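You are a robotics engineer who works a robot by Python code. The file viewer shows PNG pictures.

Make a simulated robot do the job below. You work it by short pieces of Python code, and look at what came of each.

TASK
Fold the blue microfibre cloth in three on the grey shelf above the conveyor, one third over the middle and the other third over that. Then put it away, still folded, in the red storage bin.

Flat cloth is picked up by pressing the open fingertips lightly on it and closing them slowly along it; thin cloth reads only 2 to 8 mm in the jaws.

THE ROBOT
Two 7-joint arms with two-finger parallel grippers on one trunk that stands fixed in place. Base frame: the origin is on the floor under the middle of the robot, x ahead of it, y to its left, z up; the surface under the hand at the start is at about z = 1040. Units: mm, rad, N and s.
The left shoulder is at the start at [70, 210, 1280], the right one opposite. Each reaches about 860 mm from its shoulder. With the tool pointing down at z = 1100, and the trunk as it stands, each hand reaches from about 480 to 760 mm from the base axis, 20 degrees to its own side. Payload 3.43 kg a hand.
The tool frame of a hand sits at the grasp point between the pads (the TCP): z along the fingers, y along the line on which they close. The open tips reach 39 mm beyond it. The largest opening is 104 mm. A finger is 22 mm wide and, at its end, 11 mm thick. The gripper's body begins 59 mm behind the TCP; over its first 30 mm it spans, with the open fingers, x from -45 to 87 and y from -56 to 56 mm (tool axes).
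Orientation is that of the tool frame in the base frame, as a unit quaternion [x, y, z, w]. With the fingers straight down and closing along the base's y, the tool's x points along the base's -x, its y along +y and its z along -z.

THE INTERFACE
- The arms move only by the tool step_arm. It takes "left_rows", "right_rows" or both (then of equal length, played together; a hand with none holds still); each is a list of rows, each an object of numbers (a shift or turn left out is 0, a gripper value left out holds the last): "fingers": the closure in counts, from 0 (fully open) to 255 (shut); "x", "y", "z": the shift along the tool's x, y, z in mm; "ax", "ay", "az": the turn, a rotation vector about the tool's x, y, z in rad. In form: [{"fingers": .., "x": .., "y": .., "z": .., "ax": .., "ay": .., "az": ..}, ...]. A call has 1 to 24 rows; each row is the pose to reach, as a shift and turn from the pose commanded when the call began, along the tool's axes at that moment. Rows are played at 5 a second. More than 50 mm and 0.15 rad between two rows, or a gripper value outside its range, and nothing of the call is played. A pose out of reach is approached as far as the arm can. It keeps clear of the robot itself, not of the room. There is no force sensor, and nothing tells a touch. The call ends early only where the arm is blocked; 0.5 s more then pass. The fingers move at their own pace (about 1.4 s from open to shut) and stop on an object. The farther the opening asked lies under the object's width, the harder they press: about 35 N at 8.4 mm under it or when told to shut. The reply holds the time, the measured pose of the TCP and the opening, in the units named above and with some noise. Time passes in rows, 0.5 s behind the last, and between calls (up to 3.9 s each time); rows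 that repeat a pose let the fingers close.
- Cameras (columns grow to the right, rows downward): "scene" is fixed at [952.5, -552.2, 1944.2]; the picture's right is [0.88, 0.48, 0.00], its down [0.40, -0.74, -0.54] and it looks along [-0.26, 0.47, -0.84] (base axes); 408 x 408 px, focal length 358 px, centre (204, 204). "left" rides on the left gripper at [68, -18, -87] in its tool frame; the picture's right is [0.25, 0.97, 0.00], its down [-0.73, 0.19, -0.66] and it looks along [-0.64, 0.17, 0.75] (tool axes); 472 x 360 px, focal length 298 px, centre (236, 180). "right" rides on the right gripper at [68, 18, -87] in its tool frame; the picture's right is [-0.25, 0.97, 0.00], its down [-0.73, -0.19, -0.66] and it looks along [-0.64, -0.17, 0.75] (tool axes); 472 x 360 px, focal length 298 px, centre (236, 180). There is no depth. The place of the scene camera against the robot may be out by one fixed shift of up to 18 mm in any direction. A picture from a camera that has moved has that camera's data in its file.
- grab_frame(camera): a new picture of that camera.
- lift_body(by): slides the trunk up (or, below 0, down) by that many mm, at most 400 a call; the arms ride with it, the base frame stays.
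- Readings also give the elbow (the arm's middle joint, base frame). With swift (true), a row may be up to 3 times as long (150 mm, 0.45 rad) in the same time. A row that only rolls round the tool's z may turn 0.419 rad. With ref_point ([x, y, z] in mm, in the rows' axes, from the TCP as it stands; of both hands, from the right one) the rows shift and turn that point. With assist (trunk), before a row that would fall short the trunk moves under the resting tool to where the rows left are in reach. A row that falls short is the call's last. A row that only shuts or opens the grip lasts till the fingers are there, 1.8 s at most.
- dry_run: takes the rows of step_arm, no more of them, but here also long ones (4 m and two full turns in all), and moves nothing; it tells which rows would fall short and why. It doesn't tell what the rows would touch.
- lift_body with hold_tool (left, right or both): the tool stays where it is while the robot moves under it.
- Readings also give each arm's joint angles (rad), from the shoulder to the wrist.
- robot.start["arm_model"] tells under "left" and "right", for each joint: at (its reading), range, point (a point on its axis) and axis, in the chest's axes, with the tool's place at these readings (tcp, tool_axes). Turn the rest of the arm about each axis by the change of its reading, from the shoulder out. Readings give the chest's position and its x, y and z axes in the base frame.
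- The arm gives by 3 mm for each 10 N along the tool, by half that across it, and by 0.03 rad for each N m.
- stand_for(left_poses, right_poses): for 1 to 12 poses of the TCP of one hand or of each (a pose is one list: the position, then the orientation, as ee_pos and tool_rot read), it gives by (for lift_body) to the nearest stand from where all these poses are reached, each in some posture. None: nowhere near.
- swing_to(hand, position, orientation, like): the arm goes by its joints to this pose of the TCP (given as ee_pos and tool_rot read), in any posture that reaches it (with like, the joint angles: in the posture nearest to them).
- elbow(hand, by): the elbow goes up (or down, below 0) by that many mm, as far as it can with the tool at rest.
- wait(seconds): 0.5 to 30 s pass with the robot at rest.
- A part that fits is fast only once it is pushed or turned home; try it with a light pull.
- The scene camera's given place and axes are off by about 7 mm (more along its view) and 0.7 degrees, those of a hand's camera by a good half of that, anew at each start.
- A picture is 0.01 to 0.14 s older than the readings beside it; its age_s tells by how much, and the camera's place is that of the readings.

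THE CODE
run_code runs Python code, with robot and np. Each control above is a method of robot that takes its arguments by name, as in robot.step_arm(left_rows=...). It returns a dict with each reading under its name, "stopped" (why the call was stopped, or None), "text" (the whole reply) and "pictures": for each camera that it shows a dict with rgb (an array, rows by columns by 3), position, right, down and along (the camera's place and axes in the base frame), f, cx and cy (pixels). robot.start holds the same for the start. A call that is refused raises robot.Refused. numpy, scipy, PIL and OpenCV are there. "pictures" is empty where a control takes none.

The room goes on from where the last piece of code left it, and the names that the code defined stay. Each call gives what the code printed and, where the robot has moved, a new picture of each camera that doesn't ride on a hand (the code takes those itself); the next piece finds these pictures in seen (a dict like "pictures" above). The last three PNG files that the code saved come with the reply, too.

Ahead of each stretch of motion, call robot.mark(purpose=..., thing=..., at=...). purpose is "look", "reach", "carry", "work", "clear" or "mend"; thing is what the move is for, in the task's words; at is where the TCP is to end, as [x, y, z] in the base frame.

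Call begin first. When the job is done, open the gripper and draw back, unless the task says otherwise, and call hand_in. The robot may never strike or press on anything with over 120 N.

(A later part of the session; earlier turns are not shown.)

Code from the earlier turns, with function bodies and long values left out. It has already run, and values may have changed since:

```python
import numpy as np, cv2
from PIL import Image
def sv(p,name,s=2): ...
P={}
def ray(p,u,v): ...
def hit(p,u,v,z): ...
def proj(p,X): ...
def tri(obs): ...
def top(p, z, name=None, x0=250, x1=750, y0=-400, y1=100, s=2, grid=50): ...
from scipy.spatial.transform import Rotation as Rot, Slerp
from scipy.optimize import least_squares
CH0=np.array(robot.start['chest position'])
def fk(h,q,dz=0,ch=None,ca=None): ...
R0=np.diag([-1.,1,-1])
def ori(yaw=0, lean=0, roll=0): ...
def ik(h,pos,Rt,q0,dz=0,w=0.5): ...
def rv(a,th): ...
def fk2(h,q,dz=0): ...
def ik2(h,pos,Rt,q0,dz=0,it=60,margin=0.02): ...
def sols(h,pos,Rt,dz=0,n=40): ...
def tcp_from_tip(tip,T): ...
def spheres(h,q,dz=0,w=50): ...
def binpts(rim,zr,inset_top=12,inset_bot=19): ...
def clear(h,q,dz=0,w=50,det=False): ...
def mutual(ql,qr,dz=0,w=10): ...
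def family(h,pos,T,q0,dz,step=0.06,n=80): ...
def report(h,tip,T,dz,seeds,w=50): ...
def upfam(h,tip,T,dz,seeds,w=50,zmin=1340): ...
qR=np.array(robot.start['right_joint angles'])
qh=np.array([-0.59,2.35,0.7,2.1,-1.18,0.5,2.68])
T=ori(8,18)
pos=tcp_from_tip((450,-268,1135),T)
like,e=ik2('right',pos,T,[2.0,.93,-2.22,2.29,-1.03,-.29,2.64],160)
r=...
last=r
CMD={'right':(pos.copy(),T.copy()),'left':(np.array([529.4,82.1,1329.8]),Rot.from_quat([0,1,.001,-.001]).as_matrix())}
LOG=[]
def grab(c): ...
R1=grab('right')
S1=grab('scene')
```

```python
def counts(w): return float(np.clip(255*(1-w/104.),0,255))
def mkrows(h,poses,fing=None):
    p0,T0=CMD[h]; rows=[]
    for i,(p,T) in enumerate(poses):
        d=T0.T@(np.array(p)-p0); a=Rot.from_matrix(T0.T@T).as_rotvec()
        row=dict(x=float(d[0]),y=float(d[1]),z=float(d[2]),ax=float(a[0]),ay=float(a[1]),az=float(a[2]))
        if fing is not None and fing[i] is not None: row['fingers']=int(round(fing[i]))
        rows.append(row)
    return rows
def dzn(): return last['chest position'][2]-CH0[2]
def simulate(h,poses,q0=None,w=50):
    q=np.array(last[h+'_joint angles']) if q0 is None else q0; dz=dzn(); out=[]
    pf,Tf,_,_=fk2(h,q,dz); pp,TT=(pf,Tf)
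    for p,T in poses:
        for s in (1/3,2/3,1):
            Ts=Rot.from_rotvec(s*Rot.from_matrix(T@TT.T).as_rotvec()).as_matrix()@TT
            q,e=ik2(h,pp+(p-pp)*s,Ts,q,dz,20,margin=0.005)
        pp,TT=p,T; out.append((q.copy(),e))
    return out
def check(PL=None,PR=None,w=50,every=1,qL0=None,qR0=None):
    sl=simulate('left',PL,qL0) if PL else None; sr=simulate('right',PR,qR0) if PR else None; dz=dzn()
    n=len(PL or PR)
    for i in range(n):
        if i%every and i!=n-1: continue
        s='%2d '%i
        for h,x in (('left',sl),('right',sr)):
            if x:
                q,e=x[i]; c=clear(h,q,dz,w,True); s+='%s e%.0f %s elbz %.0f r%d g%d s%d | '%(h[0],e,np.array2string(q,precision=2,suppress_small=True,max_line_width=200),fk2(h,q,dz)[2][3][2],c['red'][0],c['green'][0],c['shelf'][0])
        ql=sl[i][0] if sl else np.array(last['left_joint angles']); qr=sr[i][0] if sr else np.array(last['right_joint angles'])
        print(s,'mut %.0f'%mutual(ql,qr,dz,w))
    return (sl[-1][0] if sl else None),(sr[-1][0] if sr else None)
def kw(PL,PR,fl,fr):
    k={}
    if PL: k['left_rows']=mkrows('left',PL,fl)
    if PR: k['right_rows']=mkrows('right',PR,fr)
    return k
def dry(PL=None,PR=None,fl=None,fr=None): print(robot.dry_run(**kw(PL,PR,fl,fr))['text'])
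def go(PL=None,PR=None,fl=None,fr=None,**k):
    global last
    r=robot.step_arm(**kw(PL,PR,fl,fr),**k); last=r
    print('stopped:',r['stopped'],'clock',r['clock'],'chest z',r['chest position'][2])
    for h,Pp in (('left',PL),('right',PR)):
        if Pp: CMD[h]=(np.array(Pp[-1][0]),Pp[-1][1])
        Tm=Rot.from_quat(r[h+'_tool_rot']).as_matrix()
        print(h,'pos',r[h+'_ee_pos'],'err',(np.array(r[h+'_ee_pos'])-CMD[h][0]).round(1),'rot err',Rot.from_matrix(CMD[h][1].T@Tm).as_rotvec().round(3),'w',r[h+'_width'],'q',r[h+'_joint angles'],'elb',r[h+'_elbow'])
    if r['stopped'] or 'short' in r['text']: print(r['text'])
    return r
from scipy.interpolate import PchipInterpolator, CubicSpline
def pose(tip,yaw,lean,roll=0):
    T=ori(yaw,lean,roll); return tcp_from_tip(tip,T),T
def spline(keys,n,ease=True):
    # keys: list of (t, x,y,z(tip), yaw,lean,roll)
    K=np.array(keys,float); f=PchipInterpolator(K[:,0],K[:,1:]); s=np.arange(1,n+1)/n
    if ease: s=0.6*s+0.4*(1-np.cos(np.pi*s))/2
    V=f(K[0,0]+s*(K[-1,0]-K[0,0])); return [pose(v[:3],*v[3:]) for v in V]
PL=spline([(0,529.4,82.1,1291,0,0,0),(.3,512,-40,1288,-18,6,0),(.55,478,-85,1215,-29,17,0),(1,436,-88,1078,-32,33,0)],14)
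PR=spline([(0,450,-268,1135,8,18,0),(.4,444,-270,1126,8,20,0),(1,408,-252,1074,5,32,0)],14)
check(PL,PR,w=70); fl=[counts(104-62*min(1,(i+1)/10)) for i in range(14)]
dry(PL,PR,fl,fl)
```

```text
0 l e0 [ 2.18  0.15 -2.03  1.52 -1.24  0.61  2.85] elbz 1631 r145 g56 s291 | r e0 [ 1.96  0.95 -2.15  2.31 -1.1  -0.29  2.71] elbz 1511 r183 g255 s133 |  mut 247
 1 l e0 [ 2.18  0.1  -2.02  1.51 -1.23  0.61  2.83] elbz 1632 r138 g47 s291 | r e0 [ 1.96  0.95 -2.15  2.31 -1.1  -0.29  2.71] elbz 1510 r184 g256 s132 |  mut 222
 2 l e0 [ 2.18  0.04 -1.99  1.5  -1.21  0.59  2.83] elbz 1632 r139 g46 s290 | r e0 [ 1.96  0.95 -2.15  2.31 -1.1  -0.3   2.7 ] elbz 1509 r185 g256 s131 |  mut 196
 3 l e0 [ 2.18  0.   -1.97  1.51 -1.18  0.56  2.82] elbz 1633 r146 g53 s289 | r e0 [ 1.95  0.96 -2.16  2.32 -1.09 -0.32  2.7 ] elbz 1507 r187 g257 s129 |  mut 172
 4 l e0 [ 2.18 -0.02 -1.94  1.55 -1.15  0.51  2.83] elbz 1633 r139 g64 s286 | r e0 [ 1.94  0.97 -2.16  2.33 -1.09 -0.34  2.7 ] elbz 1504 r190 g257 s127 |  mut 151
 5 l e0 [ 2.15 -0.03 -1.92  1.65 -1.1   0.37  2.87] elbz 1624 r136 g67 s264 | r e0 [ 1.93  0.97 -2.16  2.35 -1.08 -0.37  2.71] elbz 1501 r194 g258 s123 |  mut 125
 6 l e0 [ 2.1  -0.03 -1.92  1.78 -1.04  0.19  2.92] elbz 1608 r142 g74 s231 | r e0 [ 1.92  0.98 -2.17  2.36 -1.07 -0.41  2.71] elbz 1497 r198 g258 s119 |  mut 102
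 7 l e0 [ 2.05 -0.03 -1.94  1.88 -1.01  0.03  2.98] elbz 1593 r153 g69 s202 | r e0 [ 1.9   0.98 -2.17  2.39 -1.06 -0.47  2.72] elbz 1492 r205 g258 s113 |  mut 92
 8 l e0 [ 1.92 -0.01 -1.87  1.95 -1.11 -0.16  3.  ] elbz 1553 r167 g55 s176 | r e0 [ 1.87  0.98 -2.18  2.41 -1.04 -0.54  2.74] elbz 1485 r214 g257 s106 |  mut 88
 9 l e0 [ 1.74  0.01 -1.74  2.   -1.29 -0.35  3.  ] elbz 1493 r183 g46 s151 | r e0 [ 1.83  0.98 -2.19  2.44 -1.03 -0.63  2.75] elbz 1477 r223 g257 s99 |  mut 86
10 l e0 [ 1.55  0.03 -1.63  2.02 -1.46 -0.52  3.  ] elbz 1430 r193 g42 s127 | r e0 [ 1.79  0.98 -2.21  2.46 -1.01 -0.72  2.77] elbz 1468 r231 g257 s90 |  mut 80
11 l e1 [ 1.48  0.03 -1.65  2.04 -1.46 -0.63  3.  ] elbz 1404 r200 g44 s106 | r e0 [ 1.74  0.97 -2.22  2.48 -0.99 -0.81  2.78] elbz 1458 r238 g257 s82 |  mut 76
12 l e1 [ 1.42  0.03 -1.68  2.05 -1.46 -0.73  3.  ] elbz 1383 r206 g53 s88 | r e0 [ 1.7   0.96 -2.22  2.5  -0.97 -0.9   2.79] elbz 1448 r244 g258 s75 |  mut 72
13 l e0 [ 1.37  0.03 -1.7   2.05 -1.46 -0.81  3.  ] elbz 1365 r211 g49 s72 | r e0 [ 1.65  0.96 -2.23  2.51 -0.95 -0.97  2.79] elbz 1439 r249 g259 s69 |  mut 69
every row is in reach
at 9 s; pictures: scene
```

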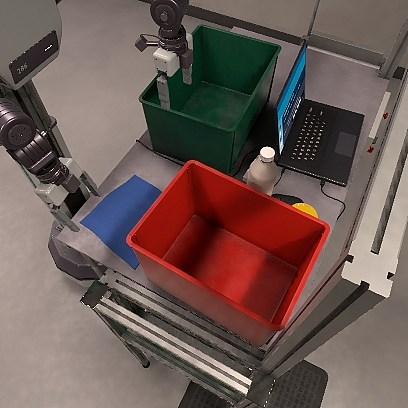

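```python
sd=[[1.6,-.1,-2.2,1.8,-.9,-.6,2.7],[1.5,-.2,-2,1.0,-.9,0,2.4],[1.8,-.3,-2.3,1.6,-.7,0,2.9]]
for tip in [(432,-85,1042),(450,-92,1085)]:
  for yaw in (-18,-23,-28):
    for lean in (5,10,15,22): print(tip,yaw,lean,upfam('left',tip,ori(yaw,lean),159,sd))
```

```text
(432, -85, 1042) -18 5 (5, 1387, 1426, 42, 42, [1.56, -0.13, -1.89, 1.6, -1.24, -0.11, 2.98], {'red': (187, 2), 'green': (70, 3), 'shelf': (42, 7)})
(432, -85, 1042) -18 10 (1, 1378, 1378, 41, 41, [1.4, -0.08, -1.69, 1.65, -1.45, -0.35, 2.98], {'red': (192, 2), 'green': (58, 1), 'shelf': (41, 7)})
(432, -85, 1042) -18 15 None
(432, -85, 1042) -18 22 None
(432, -85, 1042) -23 5 (10, 1381, 1467, 42, 42, [1.69, -0.18, -2.08, 1.64, -1.02, -0.0, 2.98], {'red': (194, 5), 'green': (68, 3), 'shelf': (42, 7)})
(432, -85, 1042) -23 10 (7, 1375, 1437, 41, 41, [1.59, -0.12, -1.95, 1.71, -1.16, -0.2, 2.98], {'red': (203, 2), 'green': (62, 3), 'shelf': (41, 7)})
(432, -85, 1042) -23 15 (3, 1370, 1392, 41, 41, [1.45, -0.06, -1.79, 1.76, -1.35, -0.41, 2.98], {'red': (209, 2), 'green': (59, 3), 'shelf': (41, 7)})
(432, -85, 1042) -23 22 None
(432, -85, 1042) -28 5 (14, 1381, 1500, 42, 42, [1.81, -0.24, -2.25, 1.67, -0.81, 0.07, 2.98], {'red': (193, 3), 'green': (67, 3), 'shelf': (42, 7)})
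(432, -85, 1042) -28 10 (12, 1373, 1483, 41, 41, [1.74, -0.18, -2.16, 1.75, -0.91, -0.11, 2.98], {'red': (204, 5), 'green': (58, 3), 'shelf': (41, 7)})
(432, -85, 1042) -28 15 (9, 1363, 1449, 41, 41, [1.64, -0.11, -2.03, 1.81, -1.06, -0.3, 2.97], {'red': (214, 7), 'green': (53, 3), 'shelf': (41, 7)})
(432, -85, 1042) -28 22 (5, 1359, 1405, 40, 40, [1.5, -0.05, -1.9, 1.89, -1.23, -0.55, 2.98], {'red': (218, 7), 'green': (53, 3), 'shelf': (40, 7)})
(450, -92, 1085) -18 5 (6, 1422, 1470, 78, 78, [1.68, -0.14, -1.9, 1.58, -1.21, 0.02, 2.98], {'red': (165, 5), 'green': (78, 5), 'shelf': (85, 7)})
(450, -92, 1085) -18 10 (1, 1423, 1423, 75, 75, [1.53, -0.1, -1.7, 1.63, -1.42, -0.22, 2.98], {'red': (177, 5), 'green': (75, 5), 'shelf': (84, 7)})
(450, -92, 1085) -18 15 None
(450, -92, 1085) -18 22 None
(450, -92, 1085) -23 5 (10, 1425, 1507, 79, 79, [1.81, -0.19, -2.08, 1.62, -0.99, 0.12, 2.98], {'red': (166, 5), 'green': (79, 5), 'shelf': (85, 7)})
(450, -92, 1085) -23 10 (7, 1419, 1480, 74, 74, [1.72, -0.13, -1.94, 1.69, -1.14, -0.07, 2.98], {'red': (177, 5), 'green': (74, 5), 'shelf': (84, 7)})
(450, -92, 1085) -23 15 (3, 1413, 1435, 71, 71, [1.57, -0.07, -1.77, 1.75, -1.34, -0.29, 2.98], {'red': (187, 5), 'green': (71, 5), 'shelf': (84, 7)})
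(450, -92, 1085) -23 22 None
(450, -92, 1085) -28 5 (14, 1421, 1536, 79, 79, [1.91, -0.24, -2.23, 1.65, -0.79, 0.19, 2.98], {'red': (167, 5), 'green': (79, 5), 'shelf': (85, 7)})
(450, -92, 1085) -28 10 (12, 1414, 1521, 74, 74, [1.86, -0.18, -2.14, 1.73, -0.89, 0.01, 2.98], {'red': (177, 5), 'green': (74, 5), 'shelf': (84, 7)})
(450, -92, 1085) -28 15 (9, 1408, 1493, 67, 68, [1.76, -0.12, -2.01, 1.8, -1.04, -0.17, 2.97], {'red': (187, 5), 'green': (68, 3), 'shelf': (84, 7)})
(450, -92, 1085) -28 22 (5, 1396, 1442, 59, 59, [1.6, -0.04, -1.84, 1.88, -1.25, -0.43, 2.98], {'red': (198, 7), 'green': (59, 3), 'shelf': (83, 7)})
at 9 s; pictures: none, as the robot has not moved
```

```python
def ori4(yaw,lean,side=0,roll=0):
    # side>0: body tilts towards tool +y (left)
    return Rot.from_euler('z',yaw,degrees=True).as_matrix()@Rot.from_euler('x',-side,degrees=True).as_matrix()@Rot.from_euler('y',-lean,degrees=True).as_matrix()@R0@Rot.from_euler('z',roll,degrees=True).as_matrix()
print(ori4(0,0,20)[:,2])
def pose(tip,yaw,lean,side=0,roll=0):
    T=ori4(yaw,lean,side,roll); return tcp_from_tip(tip,T),T
PL=spline([(0,529.4,82.1,1291,0,0,0),(.3,512,-40,1288,-14,3,0),(.55,475,-80,1215,-21,3,0),(1,428,-82,1075,-22,0,0)],14)
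PR=spline([(0,450,-268,1135,8,18,0),(.4,440,-266,1126,4,13,0),(1,398,-250,1075,-7,0,0)],14)
ql,qr=check(PL,PR,w=70)
fl=[counts(104-64*min(1,(i+1)/10)) for i in range(14)]
dry(PL,PR,fl,fl)
PL2=spline([(0,428,-82,1075,-22,0,0),(1,428,-82,1040,-22,0,0),(2,422,-98,1040,-22,0,0),(3,445,-102,1085,-22,-2,8),(4,490,-110,1100,-22,-4,14),(5,550,-122,1070,-22,-4,18)],10,False)
PR2=spline([(0,398,-250,1075,-7,0,0),(1,398,-250,1040,-7,0,0),(2,400,-233,1040,-7,0,0),(3,423,-237,1085,-7,-2,-5),(4,468,-245,1100,-7,-6,-8),(5,528,-257,1070,-7,-10,-8)],10,False)
check(PL2,PR2,w=10,qL0=ql,qR0=qr)
dry(PL[1::2]+PL2,PR[1::2]+PR2,fl[1::2]+[255]*10,fl[1::2]+[255]*10)
```

```text
[ 0.         -0.34202014 -0.93969262]
 0 l e0 [ 2.18  0.15 -2.03  1.53 -1.24  0.6   2.86] elbz 1631 r144 g56 s291 | r e0 [ 1.97  0.94 -2.15  2.3  -1.11 -0.28  2.72] elbz 1512 r182 g254 s133 |  mut 245
 1 l e0 [ 2.18  0.1  -2.01  1.51 -1.23  0.6   2.86] elbz 1631 r137 g47 s291 | r e0 [ 1.97  0.93 -2.15  2.3  -1.11 -0.27  2.73] elbz 1513 r182 g253 s133 |  mut 218
 2 l e0 [ 2.18  0.04 -1.99  1.48 -1.22  0.6   2.85] elbz 1631 r137 g46 s290 | r e0 [ 1.96  0.92 -2.15  2.29 -1.11 -0.25  2.75] elbz 1513 r182 g253 s132 |  mut 190
 3 l e0 [ 2.18 -0.02 -1.98  1.46 -1.2   0.6   2.84] elbz 1631 r142 g53 s289 | r e0 [ 1.96  0.91 -2.15  2.29 -1.12 -0.24  2.77] elbz 1514 r182 g252 s130 |  mut 163
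 4 l e0 [ 2.17 -0.06 -1.97  1.45 -1.19  0.6   2.83] elbz 1629 r141 g63 s286 | r e0 [ 1.96  0.9  -2.16  2.28 -1.12 -0.23  2.79] elbz 1514 r182 g250 s127 |  mut 141
 5 l e0 [ 2.14 -0.09 -1.95  1.48 -1.16  0.55  2.85] elbz 1618 r138 g65 s265 | r e0 [ 1.95  0.88 -2.16  2.27 -1.13 -0.21  2.81] elbz 1514 r182 g249 s125 |  mut 112
 6 l e0 [ 2.08 -0.11 -1.95  1.54 -1.13  0.47  2.89] elbz 1601 r143 g70 s232 | r e0 [ 1.94  0.87 -2.16  2.26 -1.13 -0.19  2.84] elbz 1514 r183 g247 s121 |  mut 87
 7 l e0 [ 2.03 -0.12 -1.96  1.59 -1.11  0.4   2.93] elbz 1585 r150 g72 s204 | r e0 [ 1.93  0.85 -2.16  2.25 -1.14 -0.17  2.87] elbz 1512 r184 g245 s116 |  mut 75
 8 l e0 [ 1.99 -0.13 -1.97  1.62 -1.09  0.34  2.96] elbz 1569 r152 g70 s178 | r e0 [ 1.92  0.84 -2.17  2.24 -1.14 -0.16  2.9 ] elbz 1509 r187 g242 s109 |  mut 70
 9 l e0 [ 1.94 -0.14 -1.99  1.64 -1.07  0.29  2.98] elbz 1553 r157 g66 s153 | r e0 [ 1.9   0.82 -2.17  2.23 -1.13 -0.14  2.93] elbz 1506 r190 g240 s102 |  mut 64
10 l e0 [ 1.9  -0.15 -2.01  1.65 -1.05  0.25  2.99] elbz 1537 r163 g66 s130 | r e0 [ 1.88  0.81 -2.17  2.22 -1.13 -0.13  2.96] elbz 1502 r192 g238 s95 |  mut 56
11 l e0 [ 1.85 -0.16 -2.03  1.65 -1.04  0.22  3.  ] elbz 1522 r169 g67 s109 | r e0 [ 1.86  0.8  -2.18  2.21 -1.12 -0.11  2.99] elbz 1498 r195 g237 s87 |  mut 51
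12 l e0 [ 1.81 -0.17 -2.05  1.64 -1.03  0.2   3.  ] elbz 1508 r174 g70 s90 | r e0 [ 1.76  0.82 -2.05  2.19 -1.22 -0.11  3.  ] elbz 1474 r197 g236 s81 |  mut 48
13 l e0 [ 1.78 -0.18 -2.07  1.62 -1.02  0.18  2.99] elbz 1497 r179 g76 s75 | r e0 [ 1.53  0.86 -1.73  2.17 -1.43 -0.13  3.  ] elbz 1424 r200 g235 s75 |  mut 46
every row is in reach
 0 l e0 [ 1.73 -0.2  -2.11  1.59 -1.    0.15  2.98] elbz 1479 r181 g76 s51 | r e0 [ 1.48  0.85 -1.75  2.13 -1.39 -0.19  2.96] elbz 1409 r186 g240 s51 |  mut 46
 1 l e0 [ 1.71 -0.2  -2.12  1.58 -0.99  0.13  2.97] elbz 1471 r180 g74 s40 | r e0 [ 1.45  0.85 -1.76  2.11 -1.37 -0.21  2.94] elbz 1403 r180 g241 s40 |  mut 46
 2 l e0 [ 1.71 -0.22 -2.12  1.56 -1.    0.14  2.98] elbz 1470 r183 g81 s40 | r e0 [ 1.45  0.82 -1.76  2.11 -1.37 -0.21  2.97] elbz 1402 r180 g233 s40 |  mut 30
 3 l e0 [ 1.7  -0.25 -2.11  1.55 -1.    0.14  2.98] elbz 1468 r185 g90 s40 | r e0 [ 1.45  0.8  -1.76  2.11 -1.38 -0.21  2.99] elbz 1401 r178 g224 s40 |  mut 12
 4 l e0 [ 1.73 -0.2  -2.08  1.55 -0.98  0.19  2.95] elbz 1480 r173 g85 s59 | r e0 [ 1.49  0.83 -1.73  2.1  -1.38 -0.14  2.95] elbz 1413 r182 g227 s59 |  mut 21
 5 l e0 [ 1.76 -0.13 -2.05  1.52 -0.95  0.29  2.87] elbz 1491 r149 g80 s83 | r e0 [ 1.54  0.87 -1.69  2.05 -1.37 -0.03  2.87] elbz 1427 r171 g233 s84 |  mut 37
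 6 l e0 [ 1.76 -0.11 -2.05  1.42 -0.93  0.38  2.79] elbz 1491 r122 g77 s92 | r e0 [ 1.56  0.86 -1.68  1.94 -1.37  0.06  2.76] elbz 1433 r146 g241 s93 |  mut 47
 7 l e0 [ 1.75 -0.13 -2.08  1.28 -0.91  0.49  2.69] elbz 1487 r93 g78 s96 | r e0 [ 1.58  0.82 -1.69  1.77 -1.39  0.14  2.64] elbz 1436 r116 g249 s98 |  mut 55
 8 l e0 [ 1.71 -0.17 -2.13  1.1  -0.87  0.59  2.6 ] elbz 1472 r66 g71 s86 | r e0 [ 1.57  0.75 -1.72  1.57 -1.39  0.2   2.51] elbz 1434 r85 g257 s89 |  mut 59
 9 l e0 [ 1.63 -0.26 -2.25  0.82 -0.82  0.76  2.51] elbz 1441 r25 g63 s64 | r e0 [ 1.55  0.64 -1.78  1.29 -1.38  0.27  2.33] elbz 1425 r36 g270 s67 |  mut 63
every row is in reach
at 9 s; pictures: scene
```

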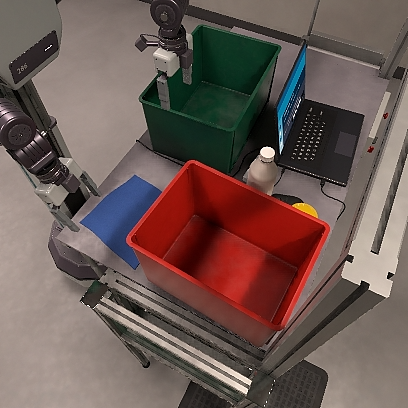

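```python
PL=spline([(0,529.4,82.1,1291,0,0,0),(.3,512,-40,1288,-14,3,0),(.55,475,-80,1215,-21,3,0),(1,428,-82,1072,-22,0,0)],14)
PR=spline([(0,450,-268,1135,8,18,0),(.4,440,-266,1126,5,13,0),(1,398,-250,1072,-3,0,0)],14)
robot.mark(purpose="reach",thing="blue microfibre cloth, near corners",at=PR[-1][0].round(0).tolist())
r=go(PL,PR,fl,fl)
L2=grab('left');R2=grab('right');S2=grab('scene')
sv(L2,'left.png');sv(R2,'right.png');sv(S2,'scene.png',3)
```

```text
stopped: None clock 12.4 chest z 1440.9
left pos [428.2, -82.5, 1109.4] err [ 0.2 -0.5 -1.6] rot err [-0.001 -0.004 -0.004] w 40.2 q [1.703, -0.152, -1.972, 1.621, -1.143, 0.101, 2.96] elb [414.2, 130.5, 1476.0]
right pos [397.7, -249.0, 1110.0] err [-0.3  1.  -1. ] rot err [ 0.002  0.002 -0.002] w 40.1 q [1.777, 0.789, -2.126, 2.201, -1.155, -0.12, 2.967] elb [336.3, -445.4, 1480.5]
at 12 s; pictures: scene, left.png, right.png, scene.png
```

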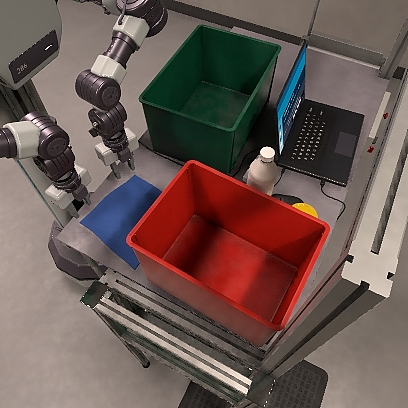

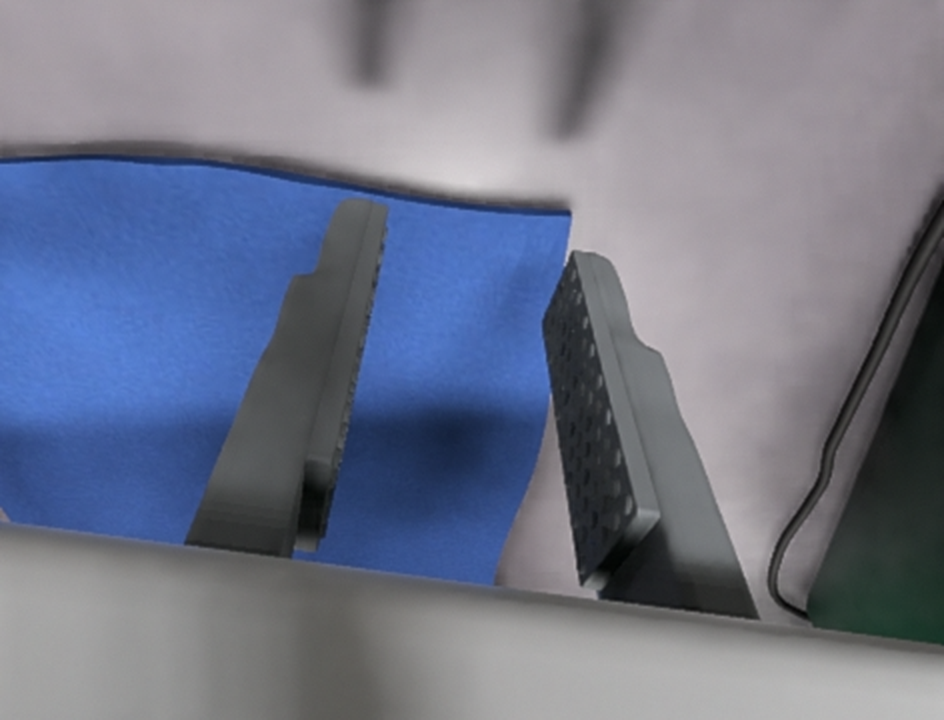

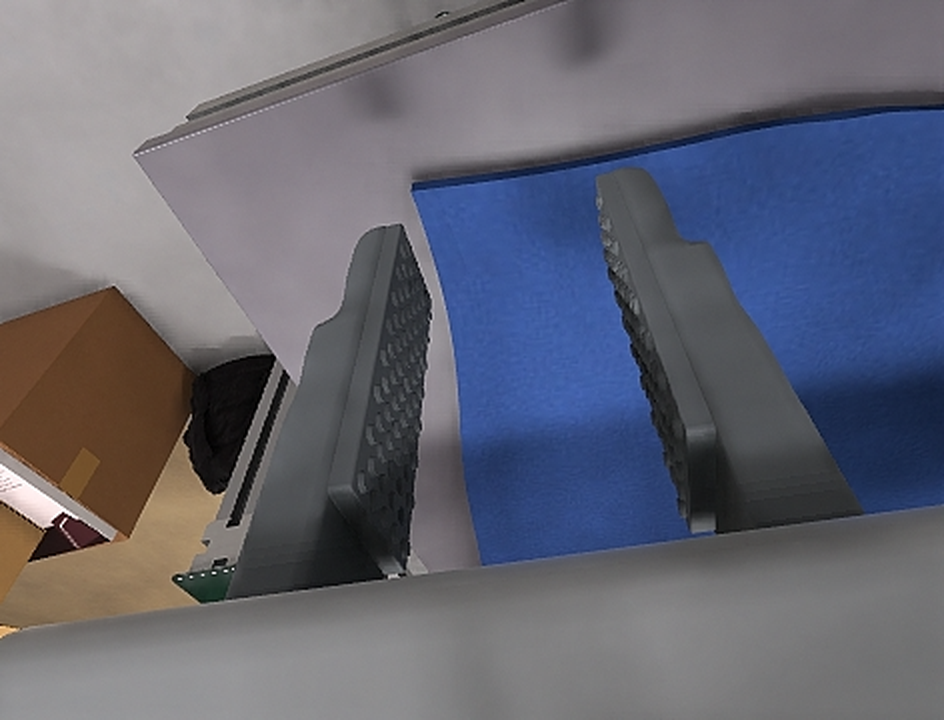

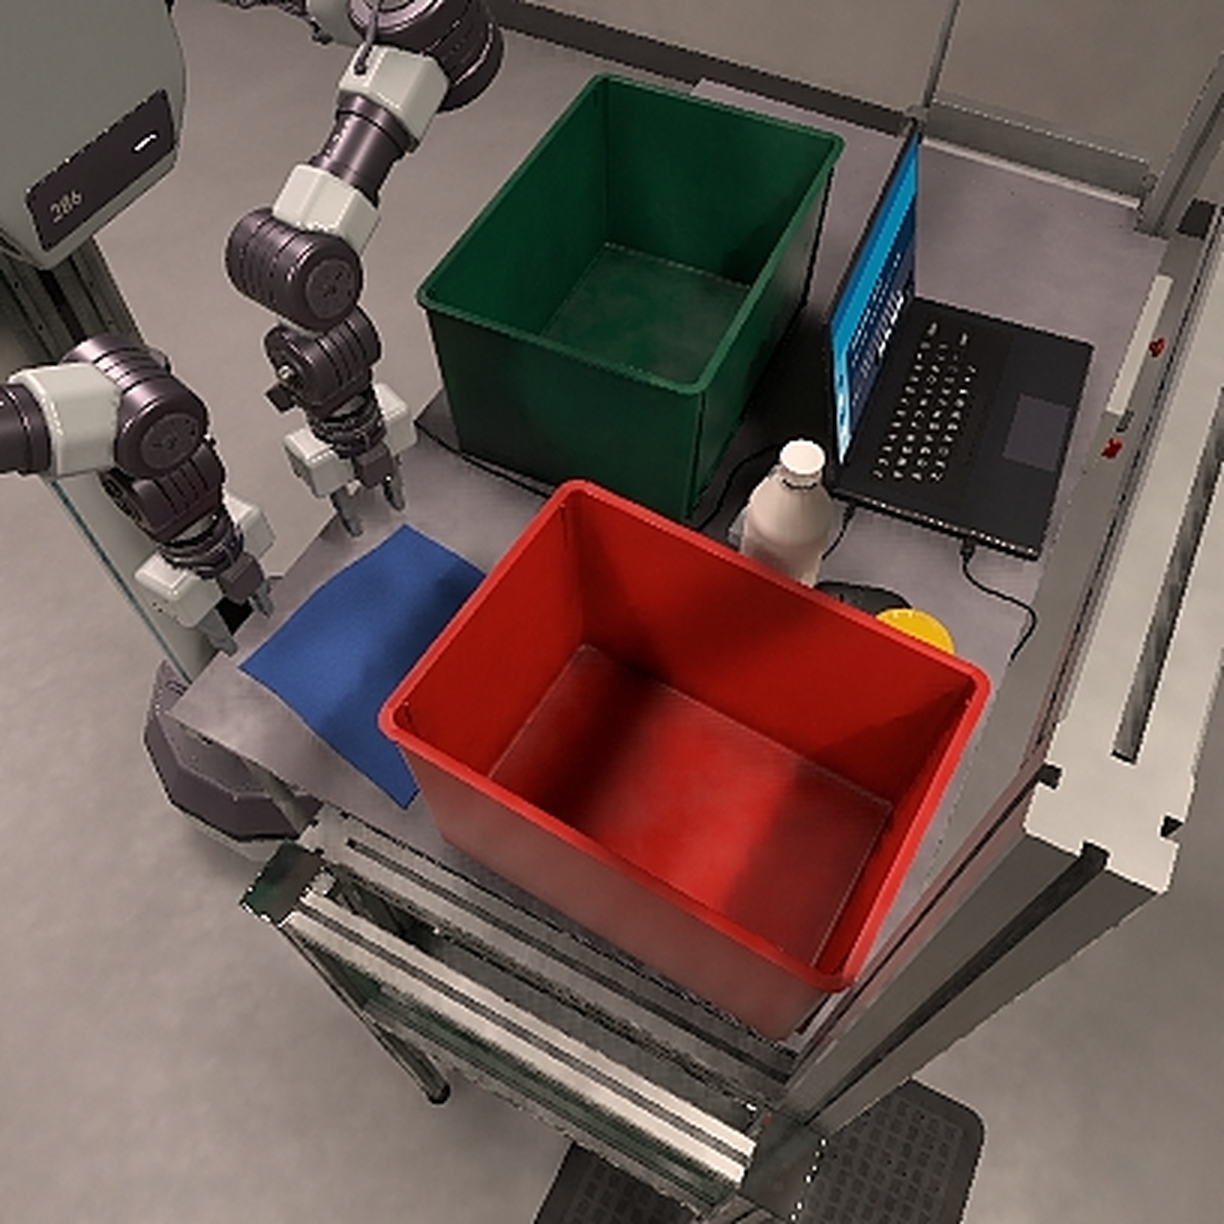

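```python
def zoom(p,box,s,name=None,step=10,gain=1.0):
    im=Image.fromarray(np.clip(p['rgb'].astype(float)*gain,0,255).astype(np.uint8)).crop(box); im=np.array(im.resize((im.width*s,im.height*s),Image.BICUBIC))
    for u in range(-(-box[0]//step)*step,box[2],step):
        c=(u-box[0])*s; cv2.line(im,(c,0),(c,8),(255,255,0),1)
        if u%(2*step)==0: cv2.putText(im,str(u),(c-10,20),0,.4,(255,255,0),1)
    for v in range(-(-box[1]//step)*step,box[3],step):
        c=(v-box[1])*s; cv2.line(im,(0,c),(8,c),(255,255,0),1)
        if v%(2*step)==0: cv2.putText(im,str(v),(10,c+4),0,.4,(255,255,0),1)
    if name: Image.fromarray(im).save(name)
    return im
zoom(L2,(130,70,350,310),5,'a.png',gain=1.3); zoom(R2,(150,60,380,300),5,'b.png',gain=1.4); zoom(S2,(50,150,150,250),10,'c.png',gain=1.3);
```

```text
at 12 s; pictures: a.png, b.png, c.png
```

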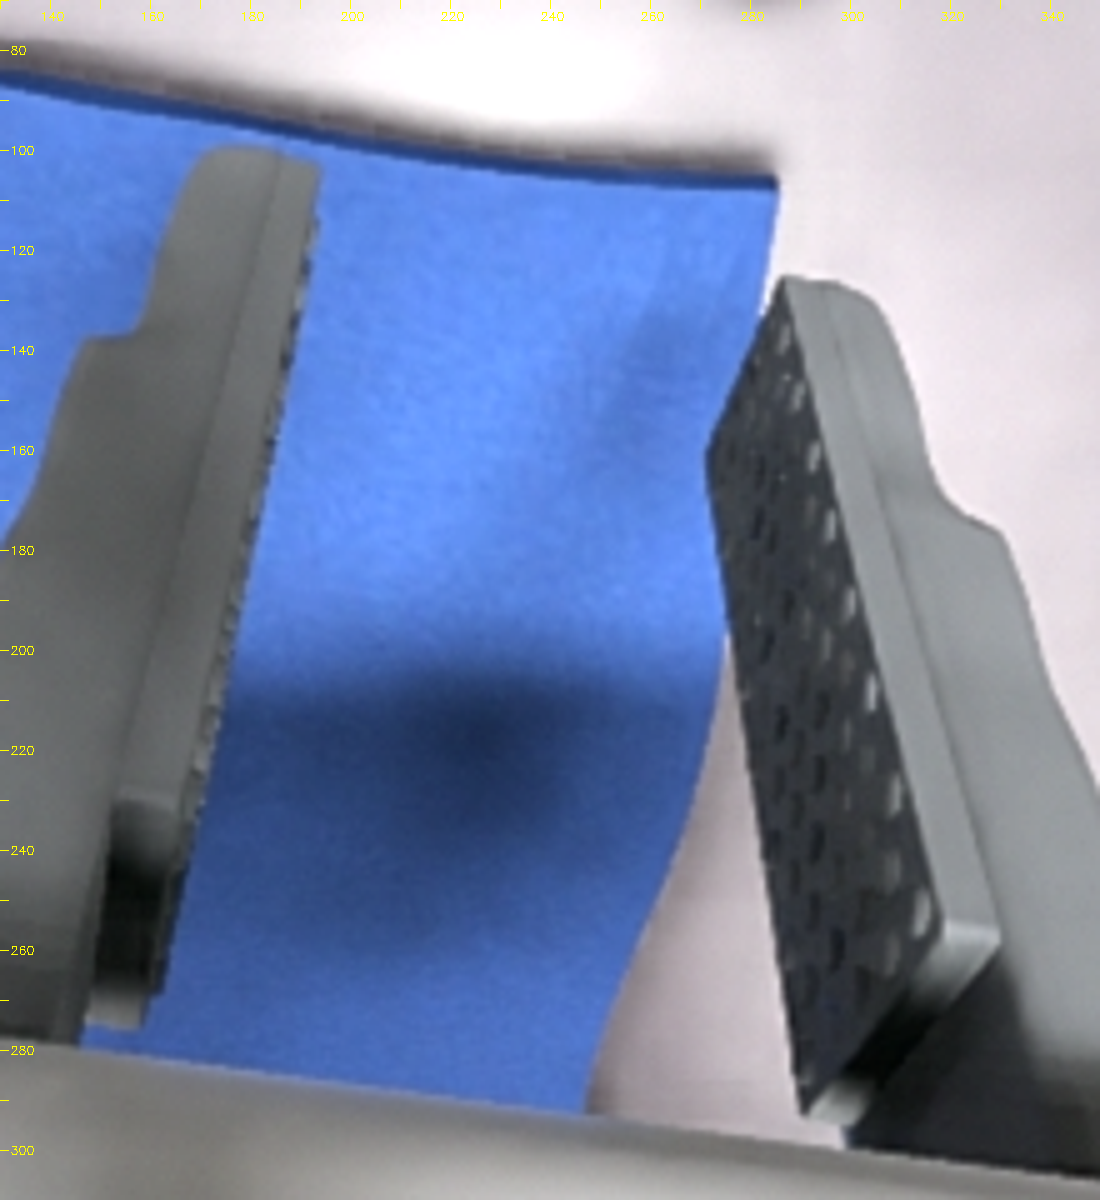

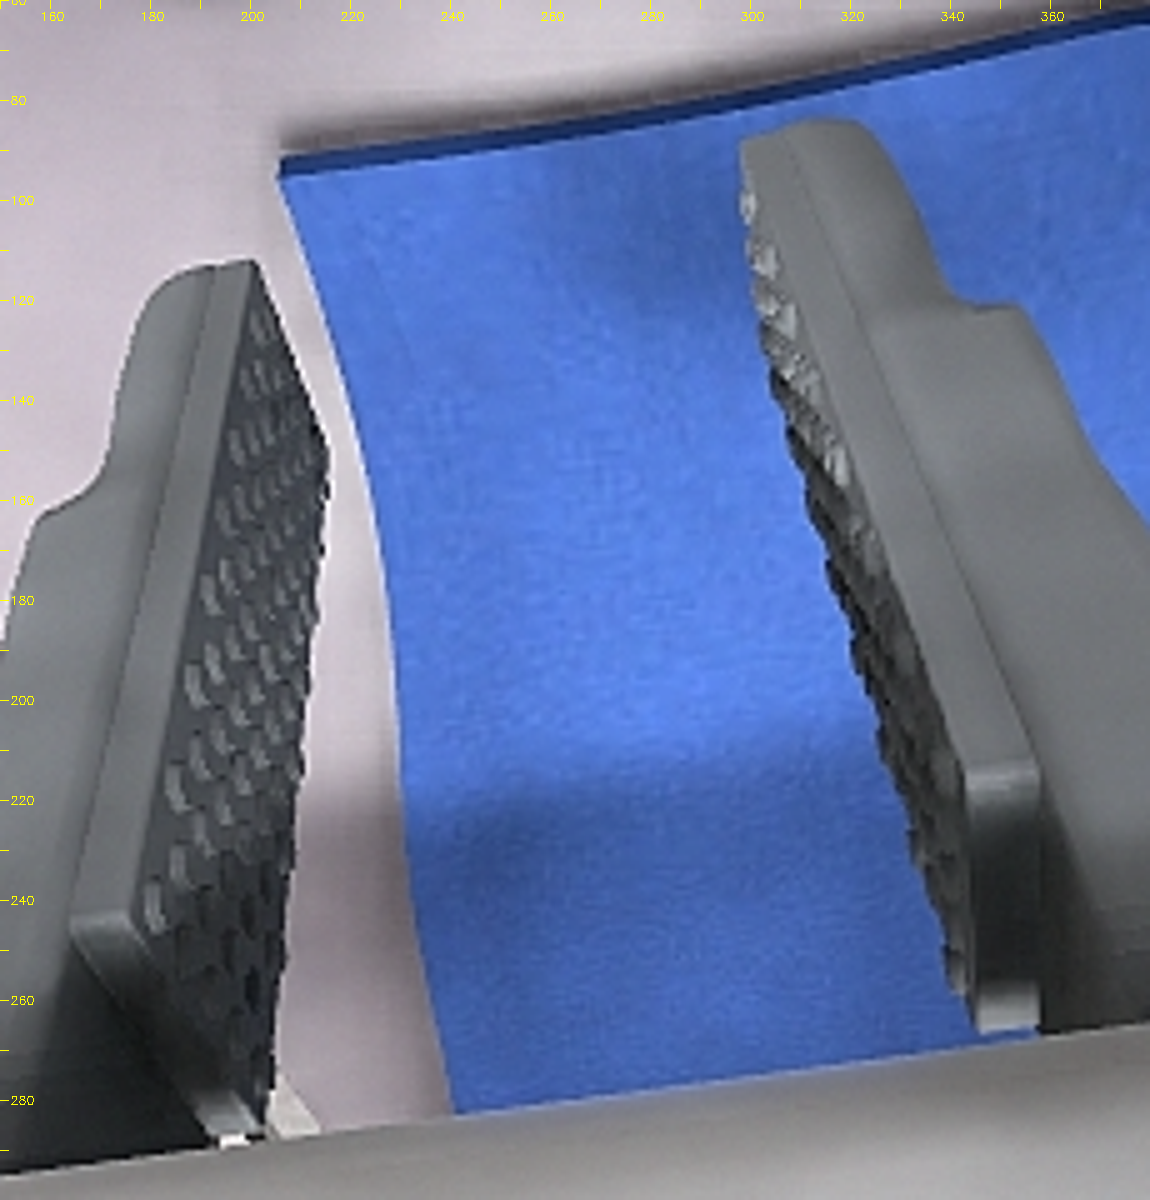

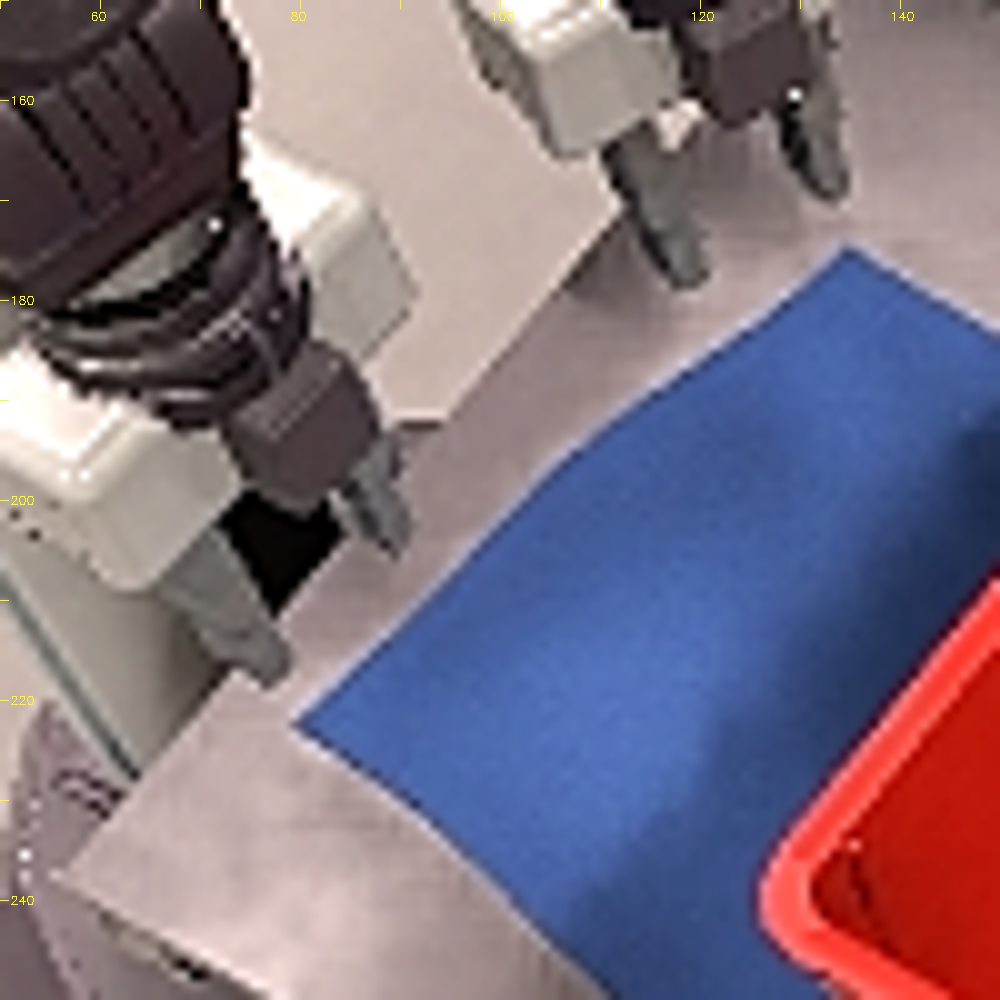

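```python
for c,h in ((P['left'],'left'),(P['right'],'right')):
    c['cam']=h; c['ee']=np.array(robot.start[h+'_ee_pos']); c['T']=Rot.from_quat(robot.start[h+'_tool_rot']).as_matrix(); c['w']=104
P['scene']['cam']='scene'; L0,R0p,S0=P['left'],P['right'],P['scene']
def corr(p,X=None):
    X=CAL if X is None else X
    x=X[p['cam']]; B=np.stack([p['right'],p['down'],p['along']],1); B=Rot.from_matrix(B).as_matrix()
    q=dict(p); q['position']=p['position']+B@x[:3]; B2=B@Rot.from_rotvec(x[3:]).as_matrix()
    q['right'],q['down'],q['along']=B2.T; return q
# finger obs: (pic, side, near(+1)/far(-1), tip(1)/top(0), u,v)
FO=[(L2,1,1,1,287,125.2),(L2,1,-1,1,271.2,161.4),(L2,1,1,0,318.4,255.6),(L2,1,-1,0,290.4,292.4),(L2,-1,1,1,194.2,103),(L2,-1,1,0,166.8,231),(L2,-1,-1,0,158.6,275.4),
(R2,-1,1,1,200.8,112),(R2,-1,-1,1,215.8,150),(R2,-1,1,0,176.4,243.4),(R2,-1,-1,0,201.6,287.6),(R2,1,1,1,298,88.4),(R2,1,1,0,343.2,215),(R2,1,-1,0,345.6,266.6)]
for p,lst in ((L0,[(248,147),(249,228),(101,352),(117,452),(692,255),(650,318),(808,478),(737,548)]),(R0p,[(279,231),(316,293),(165,459),(236,534),(742,115),(738,205),(925,313),(903,428)])):
    for k,(u,v) in enumerate(lst): FO.append((p,-1 if k<4 else 1,1 if k%2==0 else -1,1 if k%4<2 else 0,u/2,v/2))
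WO={'A':[(L2,285.6,108),(S2,135,174.3)],'B':[(R2,205.8,95.4),(S2,79.3,222.4)],'C':[(S0,135,269.3),(R0p,269.5,146.5),(R1,207,162.5)],'D':[(L0,71,79),(R1,395,161)],
'shelf':[(R2,67.5,77),(S2,55.5,238.2)],'grn':[(S0,233.3,132.3),(L0,162.5,264)],'b1':[(R0p,281,170),(R1,220.5,186)],'b2':[(L0,65.5,82.5),(R1,392.5,170)]}
TO=[(R2,-1,77.2,217.2),(R2,1,89.2,204),(L2,-1,119,177.5),(L2,1,133.2,168.8)]
def BA():
    names=list(WO); X0=np.array([tri(WO[n])[0] for n in names])
    def un(x): return {'left':x[:6],'right':x[6:12],'scene':x[12:18]},x[18:23],x[23:].reshape(-1,3)
    def f(x):
        cal,g,X=un(x); res=[]
        for k,(a,b) in (('left',(4,.007)),('right',(4,.007)),('scene',(8,.012))): res+=list(cal[k][:3]/a)+list(cal[k][3:]/b)
        res+=list((g-[10,11,-10,39,0])/[2,2,10,1,.7])
        for p,s,n,t,u,v in FO:
            Y=p['ee']+p['T']@np.array([n*(g[0] if t else g[1]),s*(p['w']/2+g[4]),g[3] if t else g[2]]); res+=list((proj(corr(p,cal),Y)[0]-[u,v])/1.5)
        for p,s,u,v in TO:
            Y=p['ee']+p['T']@np.array([0,s*(p['w']/2+4),38]); res+=list((proj(corr(S2,cal),Y)[0]-[u,v])/.8)
        for n,Y in zip(names,X):
            for p,u,v in WO[n]: res+=list((proj(corr(p,cal),Y)[0]-[u,v])/(.5 if p['cam']=='scene' else 1.5))
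        z=dict(zip(names,X[:,2]))
        for n in 'ABCD': res.append((z[n]-z['shelf']-3.5)/1.5)
        return np.array(res)
    s=least_squares(f,np.r_[np.zeros(18),10,11,-10,39,0,X0.ravel()],x_scale='jac'); cal,g,X=un(s.x)
    sd=np.sqrt(np.diag(np.linalg.inv(s.jac.T@s.jac)))[23:].reshape(-1,3)
    print('rms',np.sqrt(np.mean(s.fun**2)).round(2),'max',np.abs(s.fun).max().round(1),'geom',g.round(1))
    for k in cal: print(k,cal[k][:3].round(1),np.degrees(cal[k][3:]).round(2))
    for n,Y,e in zip(names,X,sd): print(n,Y.round(1),e.round(1))
    return cal,dict(zip(names,X))
CAL,PT=BA()
```

```text
rms 4.62 max 14.1 geom [ 10.6  11.4 -35.6  40.7   3.6]
left [ -2.1  -4.2 -14.1] [-0.27  1.06 -0.73]
right [-6.3  0.8 -7.4] [-0.37 -0.93  0.68]
scene [ 0.6 -0.3 -4.2] [-0.21  0.12  0.75]
A [ 436.5  -53.1 1040.4] [1.2 0.9 1.7]
B [ 392.3 -274.7 1041.3] [1.  0.9 1.7]
C [ 615.2 -321.6 1040.9] [1.7 1.4 1.7]
D [ 660.8 -101.1 1042.9] [2.5 1.6 1.8]
shelf [ 359.4 -346.  1037.4] [0.9 1.3 1.5]
grn [ 712.6   59.3 1259.4] [2.7 1.5 2.2]
b1 [ 658.3 -314.3 1048.6] [7.1 2.  5.5]
b2 [ 662.  -105.6 1055.6] [2.7 1.6 2.6]
at 12 s; pictures: none, as the robot has not moved
```

```python
def BA(show=True):
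    names=list(WO); X0=np.array([tri(WO[n])[0] for n in names]); ws=sorted({int(round(p['w']/4)) for p,*_ in FO}-{26}); ng=5+len(ws)
    def un(x): return {'left':x[:6],'right':x[6:12],'scene':x[12:18]},x[18:18+ng],x[18+ng:].reshape(-1,3)
    def ext(g,w):
        k=int(round(w/4)); return 0 if k==26 else g[5+ws.index(k)]
    def fres(cal,g):
        out=[]
        for p,s,n,t,u,v in FO:
            Y=p['ee']+p['T']@np.array([n*(g[0] if t else g[1]),s*(p['w']/2+g[4]),(g[3] if t else g[2])+ext(g,p['w'])]); out.append(proj(corr(p,cal),Y)[0]-[u,v])
        return np.array(out)
    def f(x):
        cal,g,X=un(x); res=[]
        for k,(a,b) in (('left',(4,.007)),('right',(4,.007)),('scene',(8,.012))): res+=list(cal[k][:3]/a)+list(cal[k][3:]/b)
        res+=list((g[:5]-[10,11,-10,39,0])/[2,2,20,.7,.7])
        res+=list(fres(cal,g).ravel()/1.5)
        for p,s,u,v in TO:
            Y=p['ee']+p['T']@np.array([0,s*(p['w']/2+4),38+ext(g,p['w'])]); res+=list((proj(corr(S2,cal),Y)[0]-[u,v])/.8)
        for n,Y in zip(names,X):
            for p,u,v in WO[n]: res+=list((proj(corr(p,cal),Y)[0]-[u,v])/(.5 if p['cam']=='scene' else 1.5))
        z=dict(zip(names,X[:,2]))
        for n in 'ABCD': res.append((z[n]-z['shelf']-3.5)/1.5)
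        return np.array(res)
    s=least_squares(f,np.r_[np.zeros(18),10,11,-10,39,0,np.zeros(len(ws)),X0.ravel()],x_scale='jac'); cal,g,X=un(s.x)
    sd=np.sqrt(np.diag(np.linalg.inv(s.jac.T@s.jac)))
    print('rms',np.sqrt(np.mean(s.fun**2)).round(2),'max',np.abs(s.fun).max().round(1),'geom',g.round(1),sd[18:18+ng].round(1),[4*k for k in ws])
    for k in cal: print(k,cal[k][:3].round(1),np.degrees(cal[k][3:]).round(2))
    for n,Y,e in zip(names,X,sd[18+ng:].reshape(-1,3)): print(n,Y.round(1),e.round(1))
    if show: print(fres(cal,g).round(1).tolist())
    return cal,dict(zip(names,X))
CAL,PT=BA()
```

```text
rms 0.73 max 2.2 geom [ 10.3  10.5 -30.1  38.9   0.6 -12.8] [0.2 0.2 0.8 0.7 0.2 0.2] [40]
left [ 0.  -1.  -5.9] [-0.    0.17 -0.03]
right [-7.1  4.   0.4] [-0.01 -0.31  0.04]
scene [-6.2 -0.8  6.1] [0.14 0.27 0.39]
A [ 436.9  -55.3 1048.5] [1.1 0.8 1.7]
B [ 394.  -273.  1048.8] [0.9 0.9 1.7]
C [ 612.1 -317.5 1047.1] [1.7 1.3 1.7]
D [ 658.3 -101.  1047.1] [2.4 1.6 1.7]
shelf [ 364.3 -341.1 1044.1] [0.9 1.2 1.4]
grn [ 705.6   58.2 1263.3] [2.6 1.5 2.1]
b1 [ 657.  -310.6 1051. ] [6.9 1.9 5.4]
b2 [ 662.  -105.3 1054.9] [2.6 1.6 2.5]
[[-0.9, -0.7], [-0.2, -1.6], [0.1, -1.5], [-0.2, -0.8], [0.6, -0.1], [-0.3, -1.6], [0.3, -1.8], [-0.2, 0.5], [-0.7, 0.6], [-1.0, 2.1], [1.1, -0.6], [-0.5, 0.5], [0.9, 2.5], [0.4, 0.6], [0.7, 0.3], [-0.6, 0.9], [-1.1, 1.0], [0.8, 1.8], [-1.5, 0.1], [0.9, 0.8], [0.7, 2.2], [0.6, 1.8], [0.5, -0.8], [0.1, 2.4], [0.6, -3.1], [0.1, -2.5], [-1.2, 0.1], [-0.5, -0.8], [2.7, -0.7], [-3.3, -1.2]]
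at 12 s; pictures: none, as the robot has not moved
```

```python
def ext(w): return -12.8*(104-w)/64
def tiplen(w): return 39+ext(w)
def drawfing(im,pos,T,w,x1,y1,s,col=(255,0,0)):
    for sg in (-1,1):
        pts=[pos+T@np.array([x,sg*(w/2+y),tiplen(w)]) for x,y in((10.5,0),(-10.5,0),(-10.5,9),(10.5,9))]
        cv2.polylines(im,[np.array([[(y1-p[1])*s,(x1-p[0])*s] for p in pts]).round().astype(np.int32)],True,col,1)
def tv(p,z,box,s=4,grid=20,fing=(),name=None):
    x0,x1,y0,y1=box; im=top(corr(p),z,None,x0,x1,y0,y1,s,grid)
    for pos,T,w in fing: drawfing(im,pos,T,w,x1,y1,s)
    if name: Image.fromarray(im).save(name)
    return im
fg=[(*CMD['left'],40),(*CMD['right'],40)]
box=(370,520,-310,-30)
tv(L2,1047.5,box,fing=fg,name='a.png');tv(R2,1047.5,box,fing=fg,name='b.png');tv(S2,1047.5,box,fing=fg,name='c.png');
```

```text
at 12 s; pictures: a.png, b.png, c.png
```

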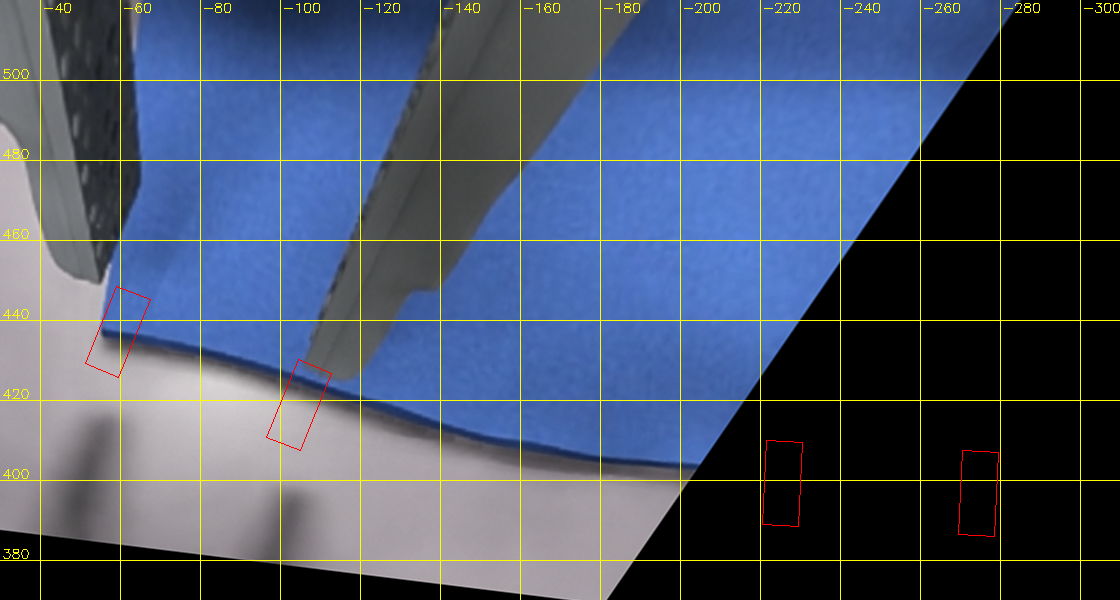

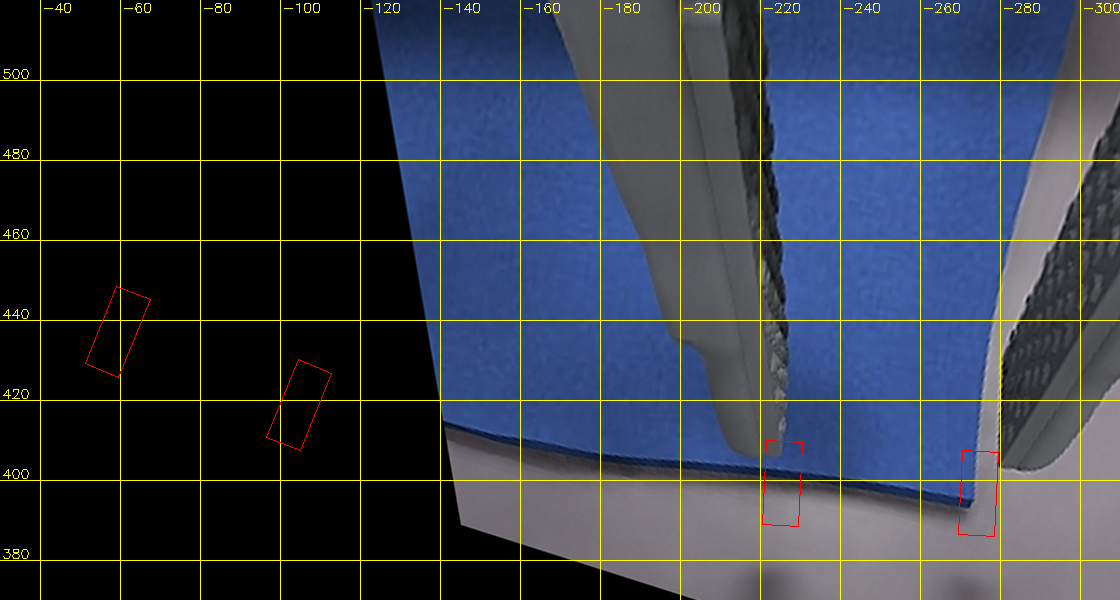

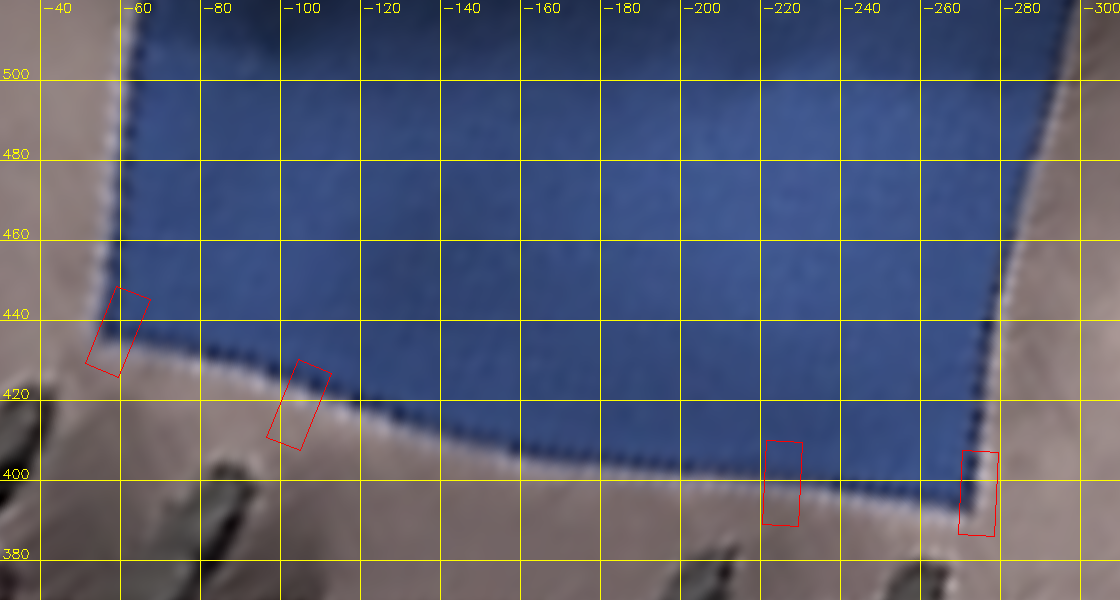

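```python
def pose(tip,yaw,lean,side=0,roll=0,w=40):
    T=ori4(yaw,lean,side,roll); return np.array(tip,float)-tiplen(w)*T[:,2],T
PL=[pose((431,-82.5,1072),-21,0),pose((433.5,-83,1059),-20,0),pose((434,-83,1051),-20,0),pose((434,-83,1046.5),-20,0),pose((434,-83,1044),-20,0)]
PR=[pose((400,-248.5,1072),-3.5,0),pose((401.5,-247,1059),-4,0),pose((402,-246.5,1051),-4,0),pose((402,-246.5,1046.5),-4,0),pose((402,-246.5,1044),-4,0)]
robot.mark(purpose="reach",thing="blue microfibre cloth, near corners",at=PR[-1][0].round(0).tolist())
r=go(PL,PR)
L3=grab('left');R3=grab('right')
sv(L3,'left.png');sv(R3,'right.png')
```

```text
stopped: None clock 13.8 chest z 1441.0
left pos [434.5, -82.6, 1071.8] err [0.5 0.4 1.6] rot err [ 0.002 -0.002  0.003] w 39.2 q [1.585, -0.154, -1.97, 1.527, -1.169, 0.024, 2.902] elb [417.9, 128.2, 1433.8]
right pos [402.3, -246.3, 1071.1] err [0.3 0.2 0.9] rot err [ 0.     0.004 -0.002] w 39.6 q [1.669, 0.761, -2.136, 2.112, -1.101, -0.187, 2.925] elb [342.4, -434.3, 1449.9]
at 14 s; pictures: scene, left.png, right.png
```

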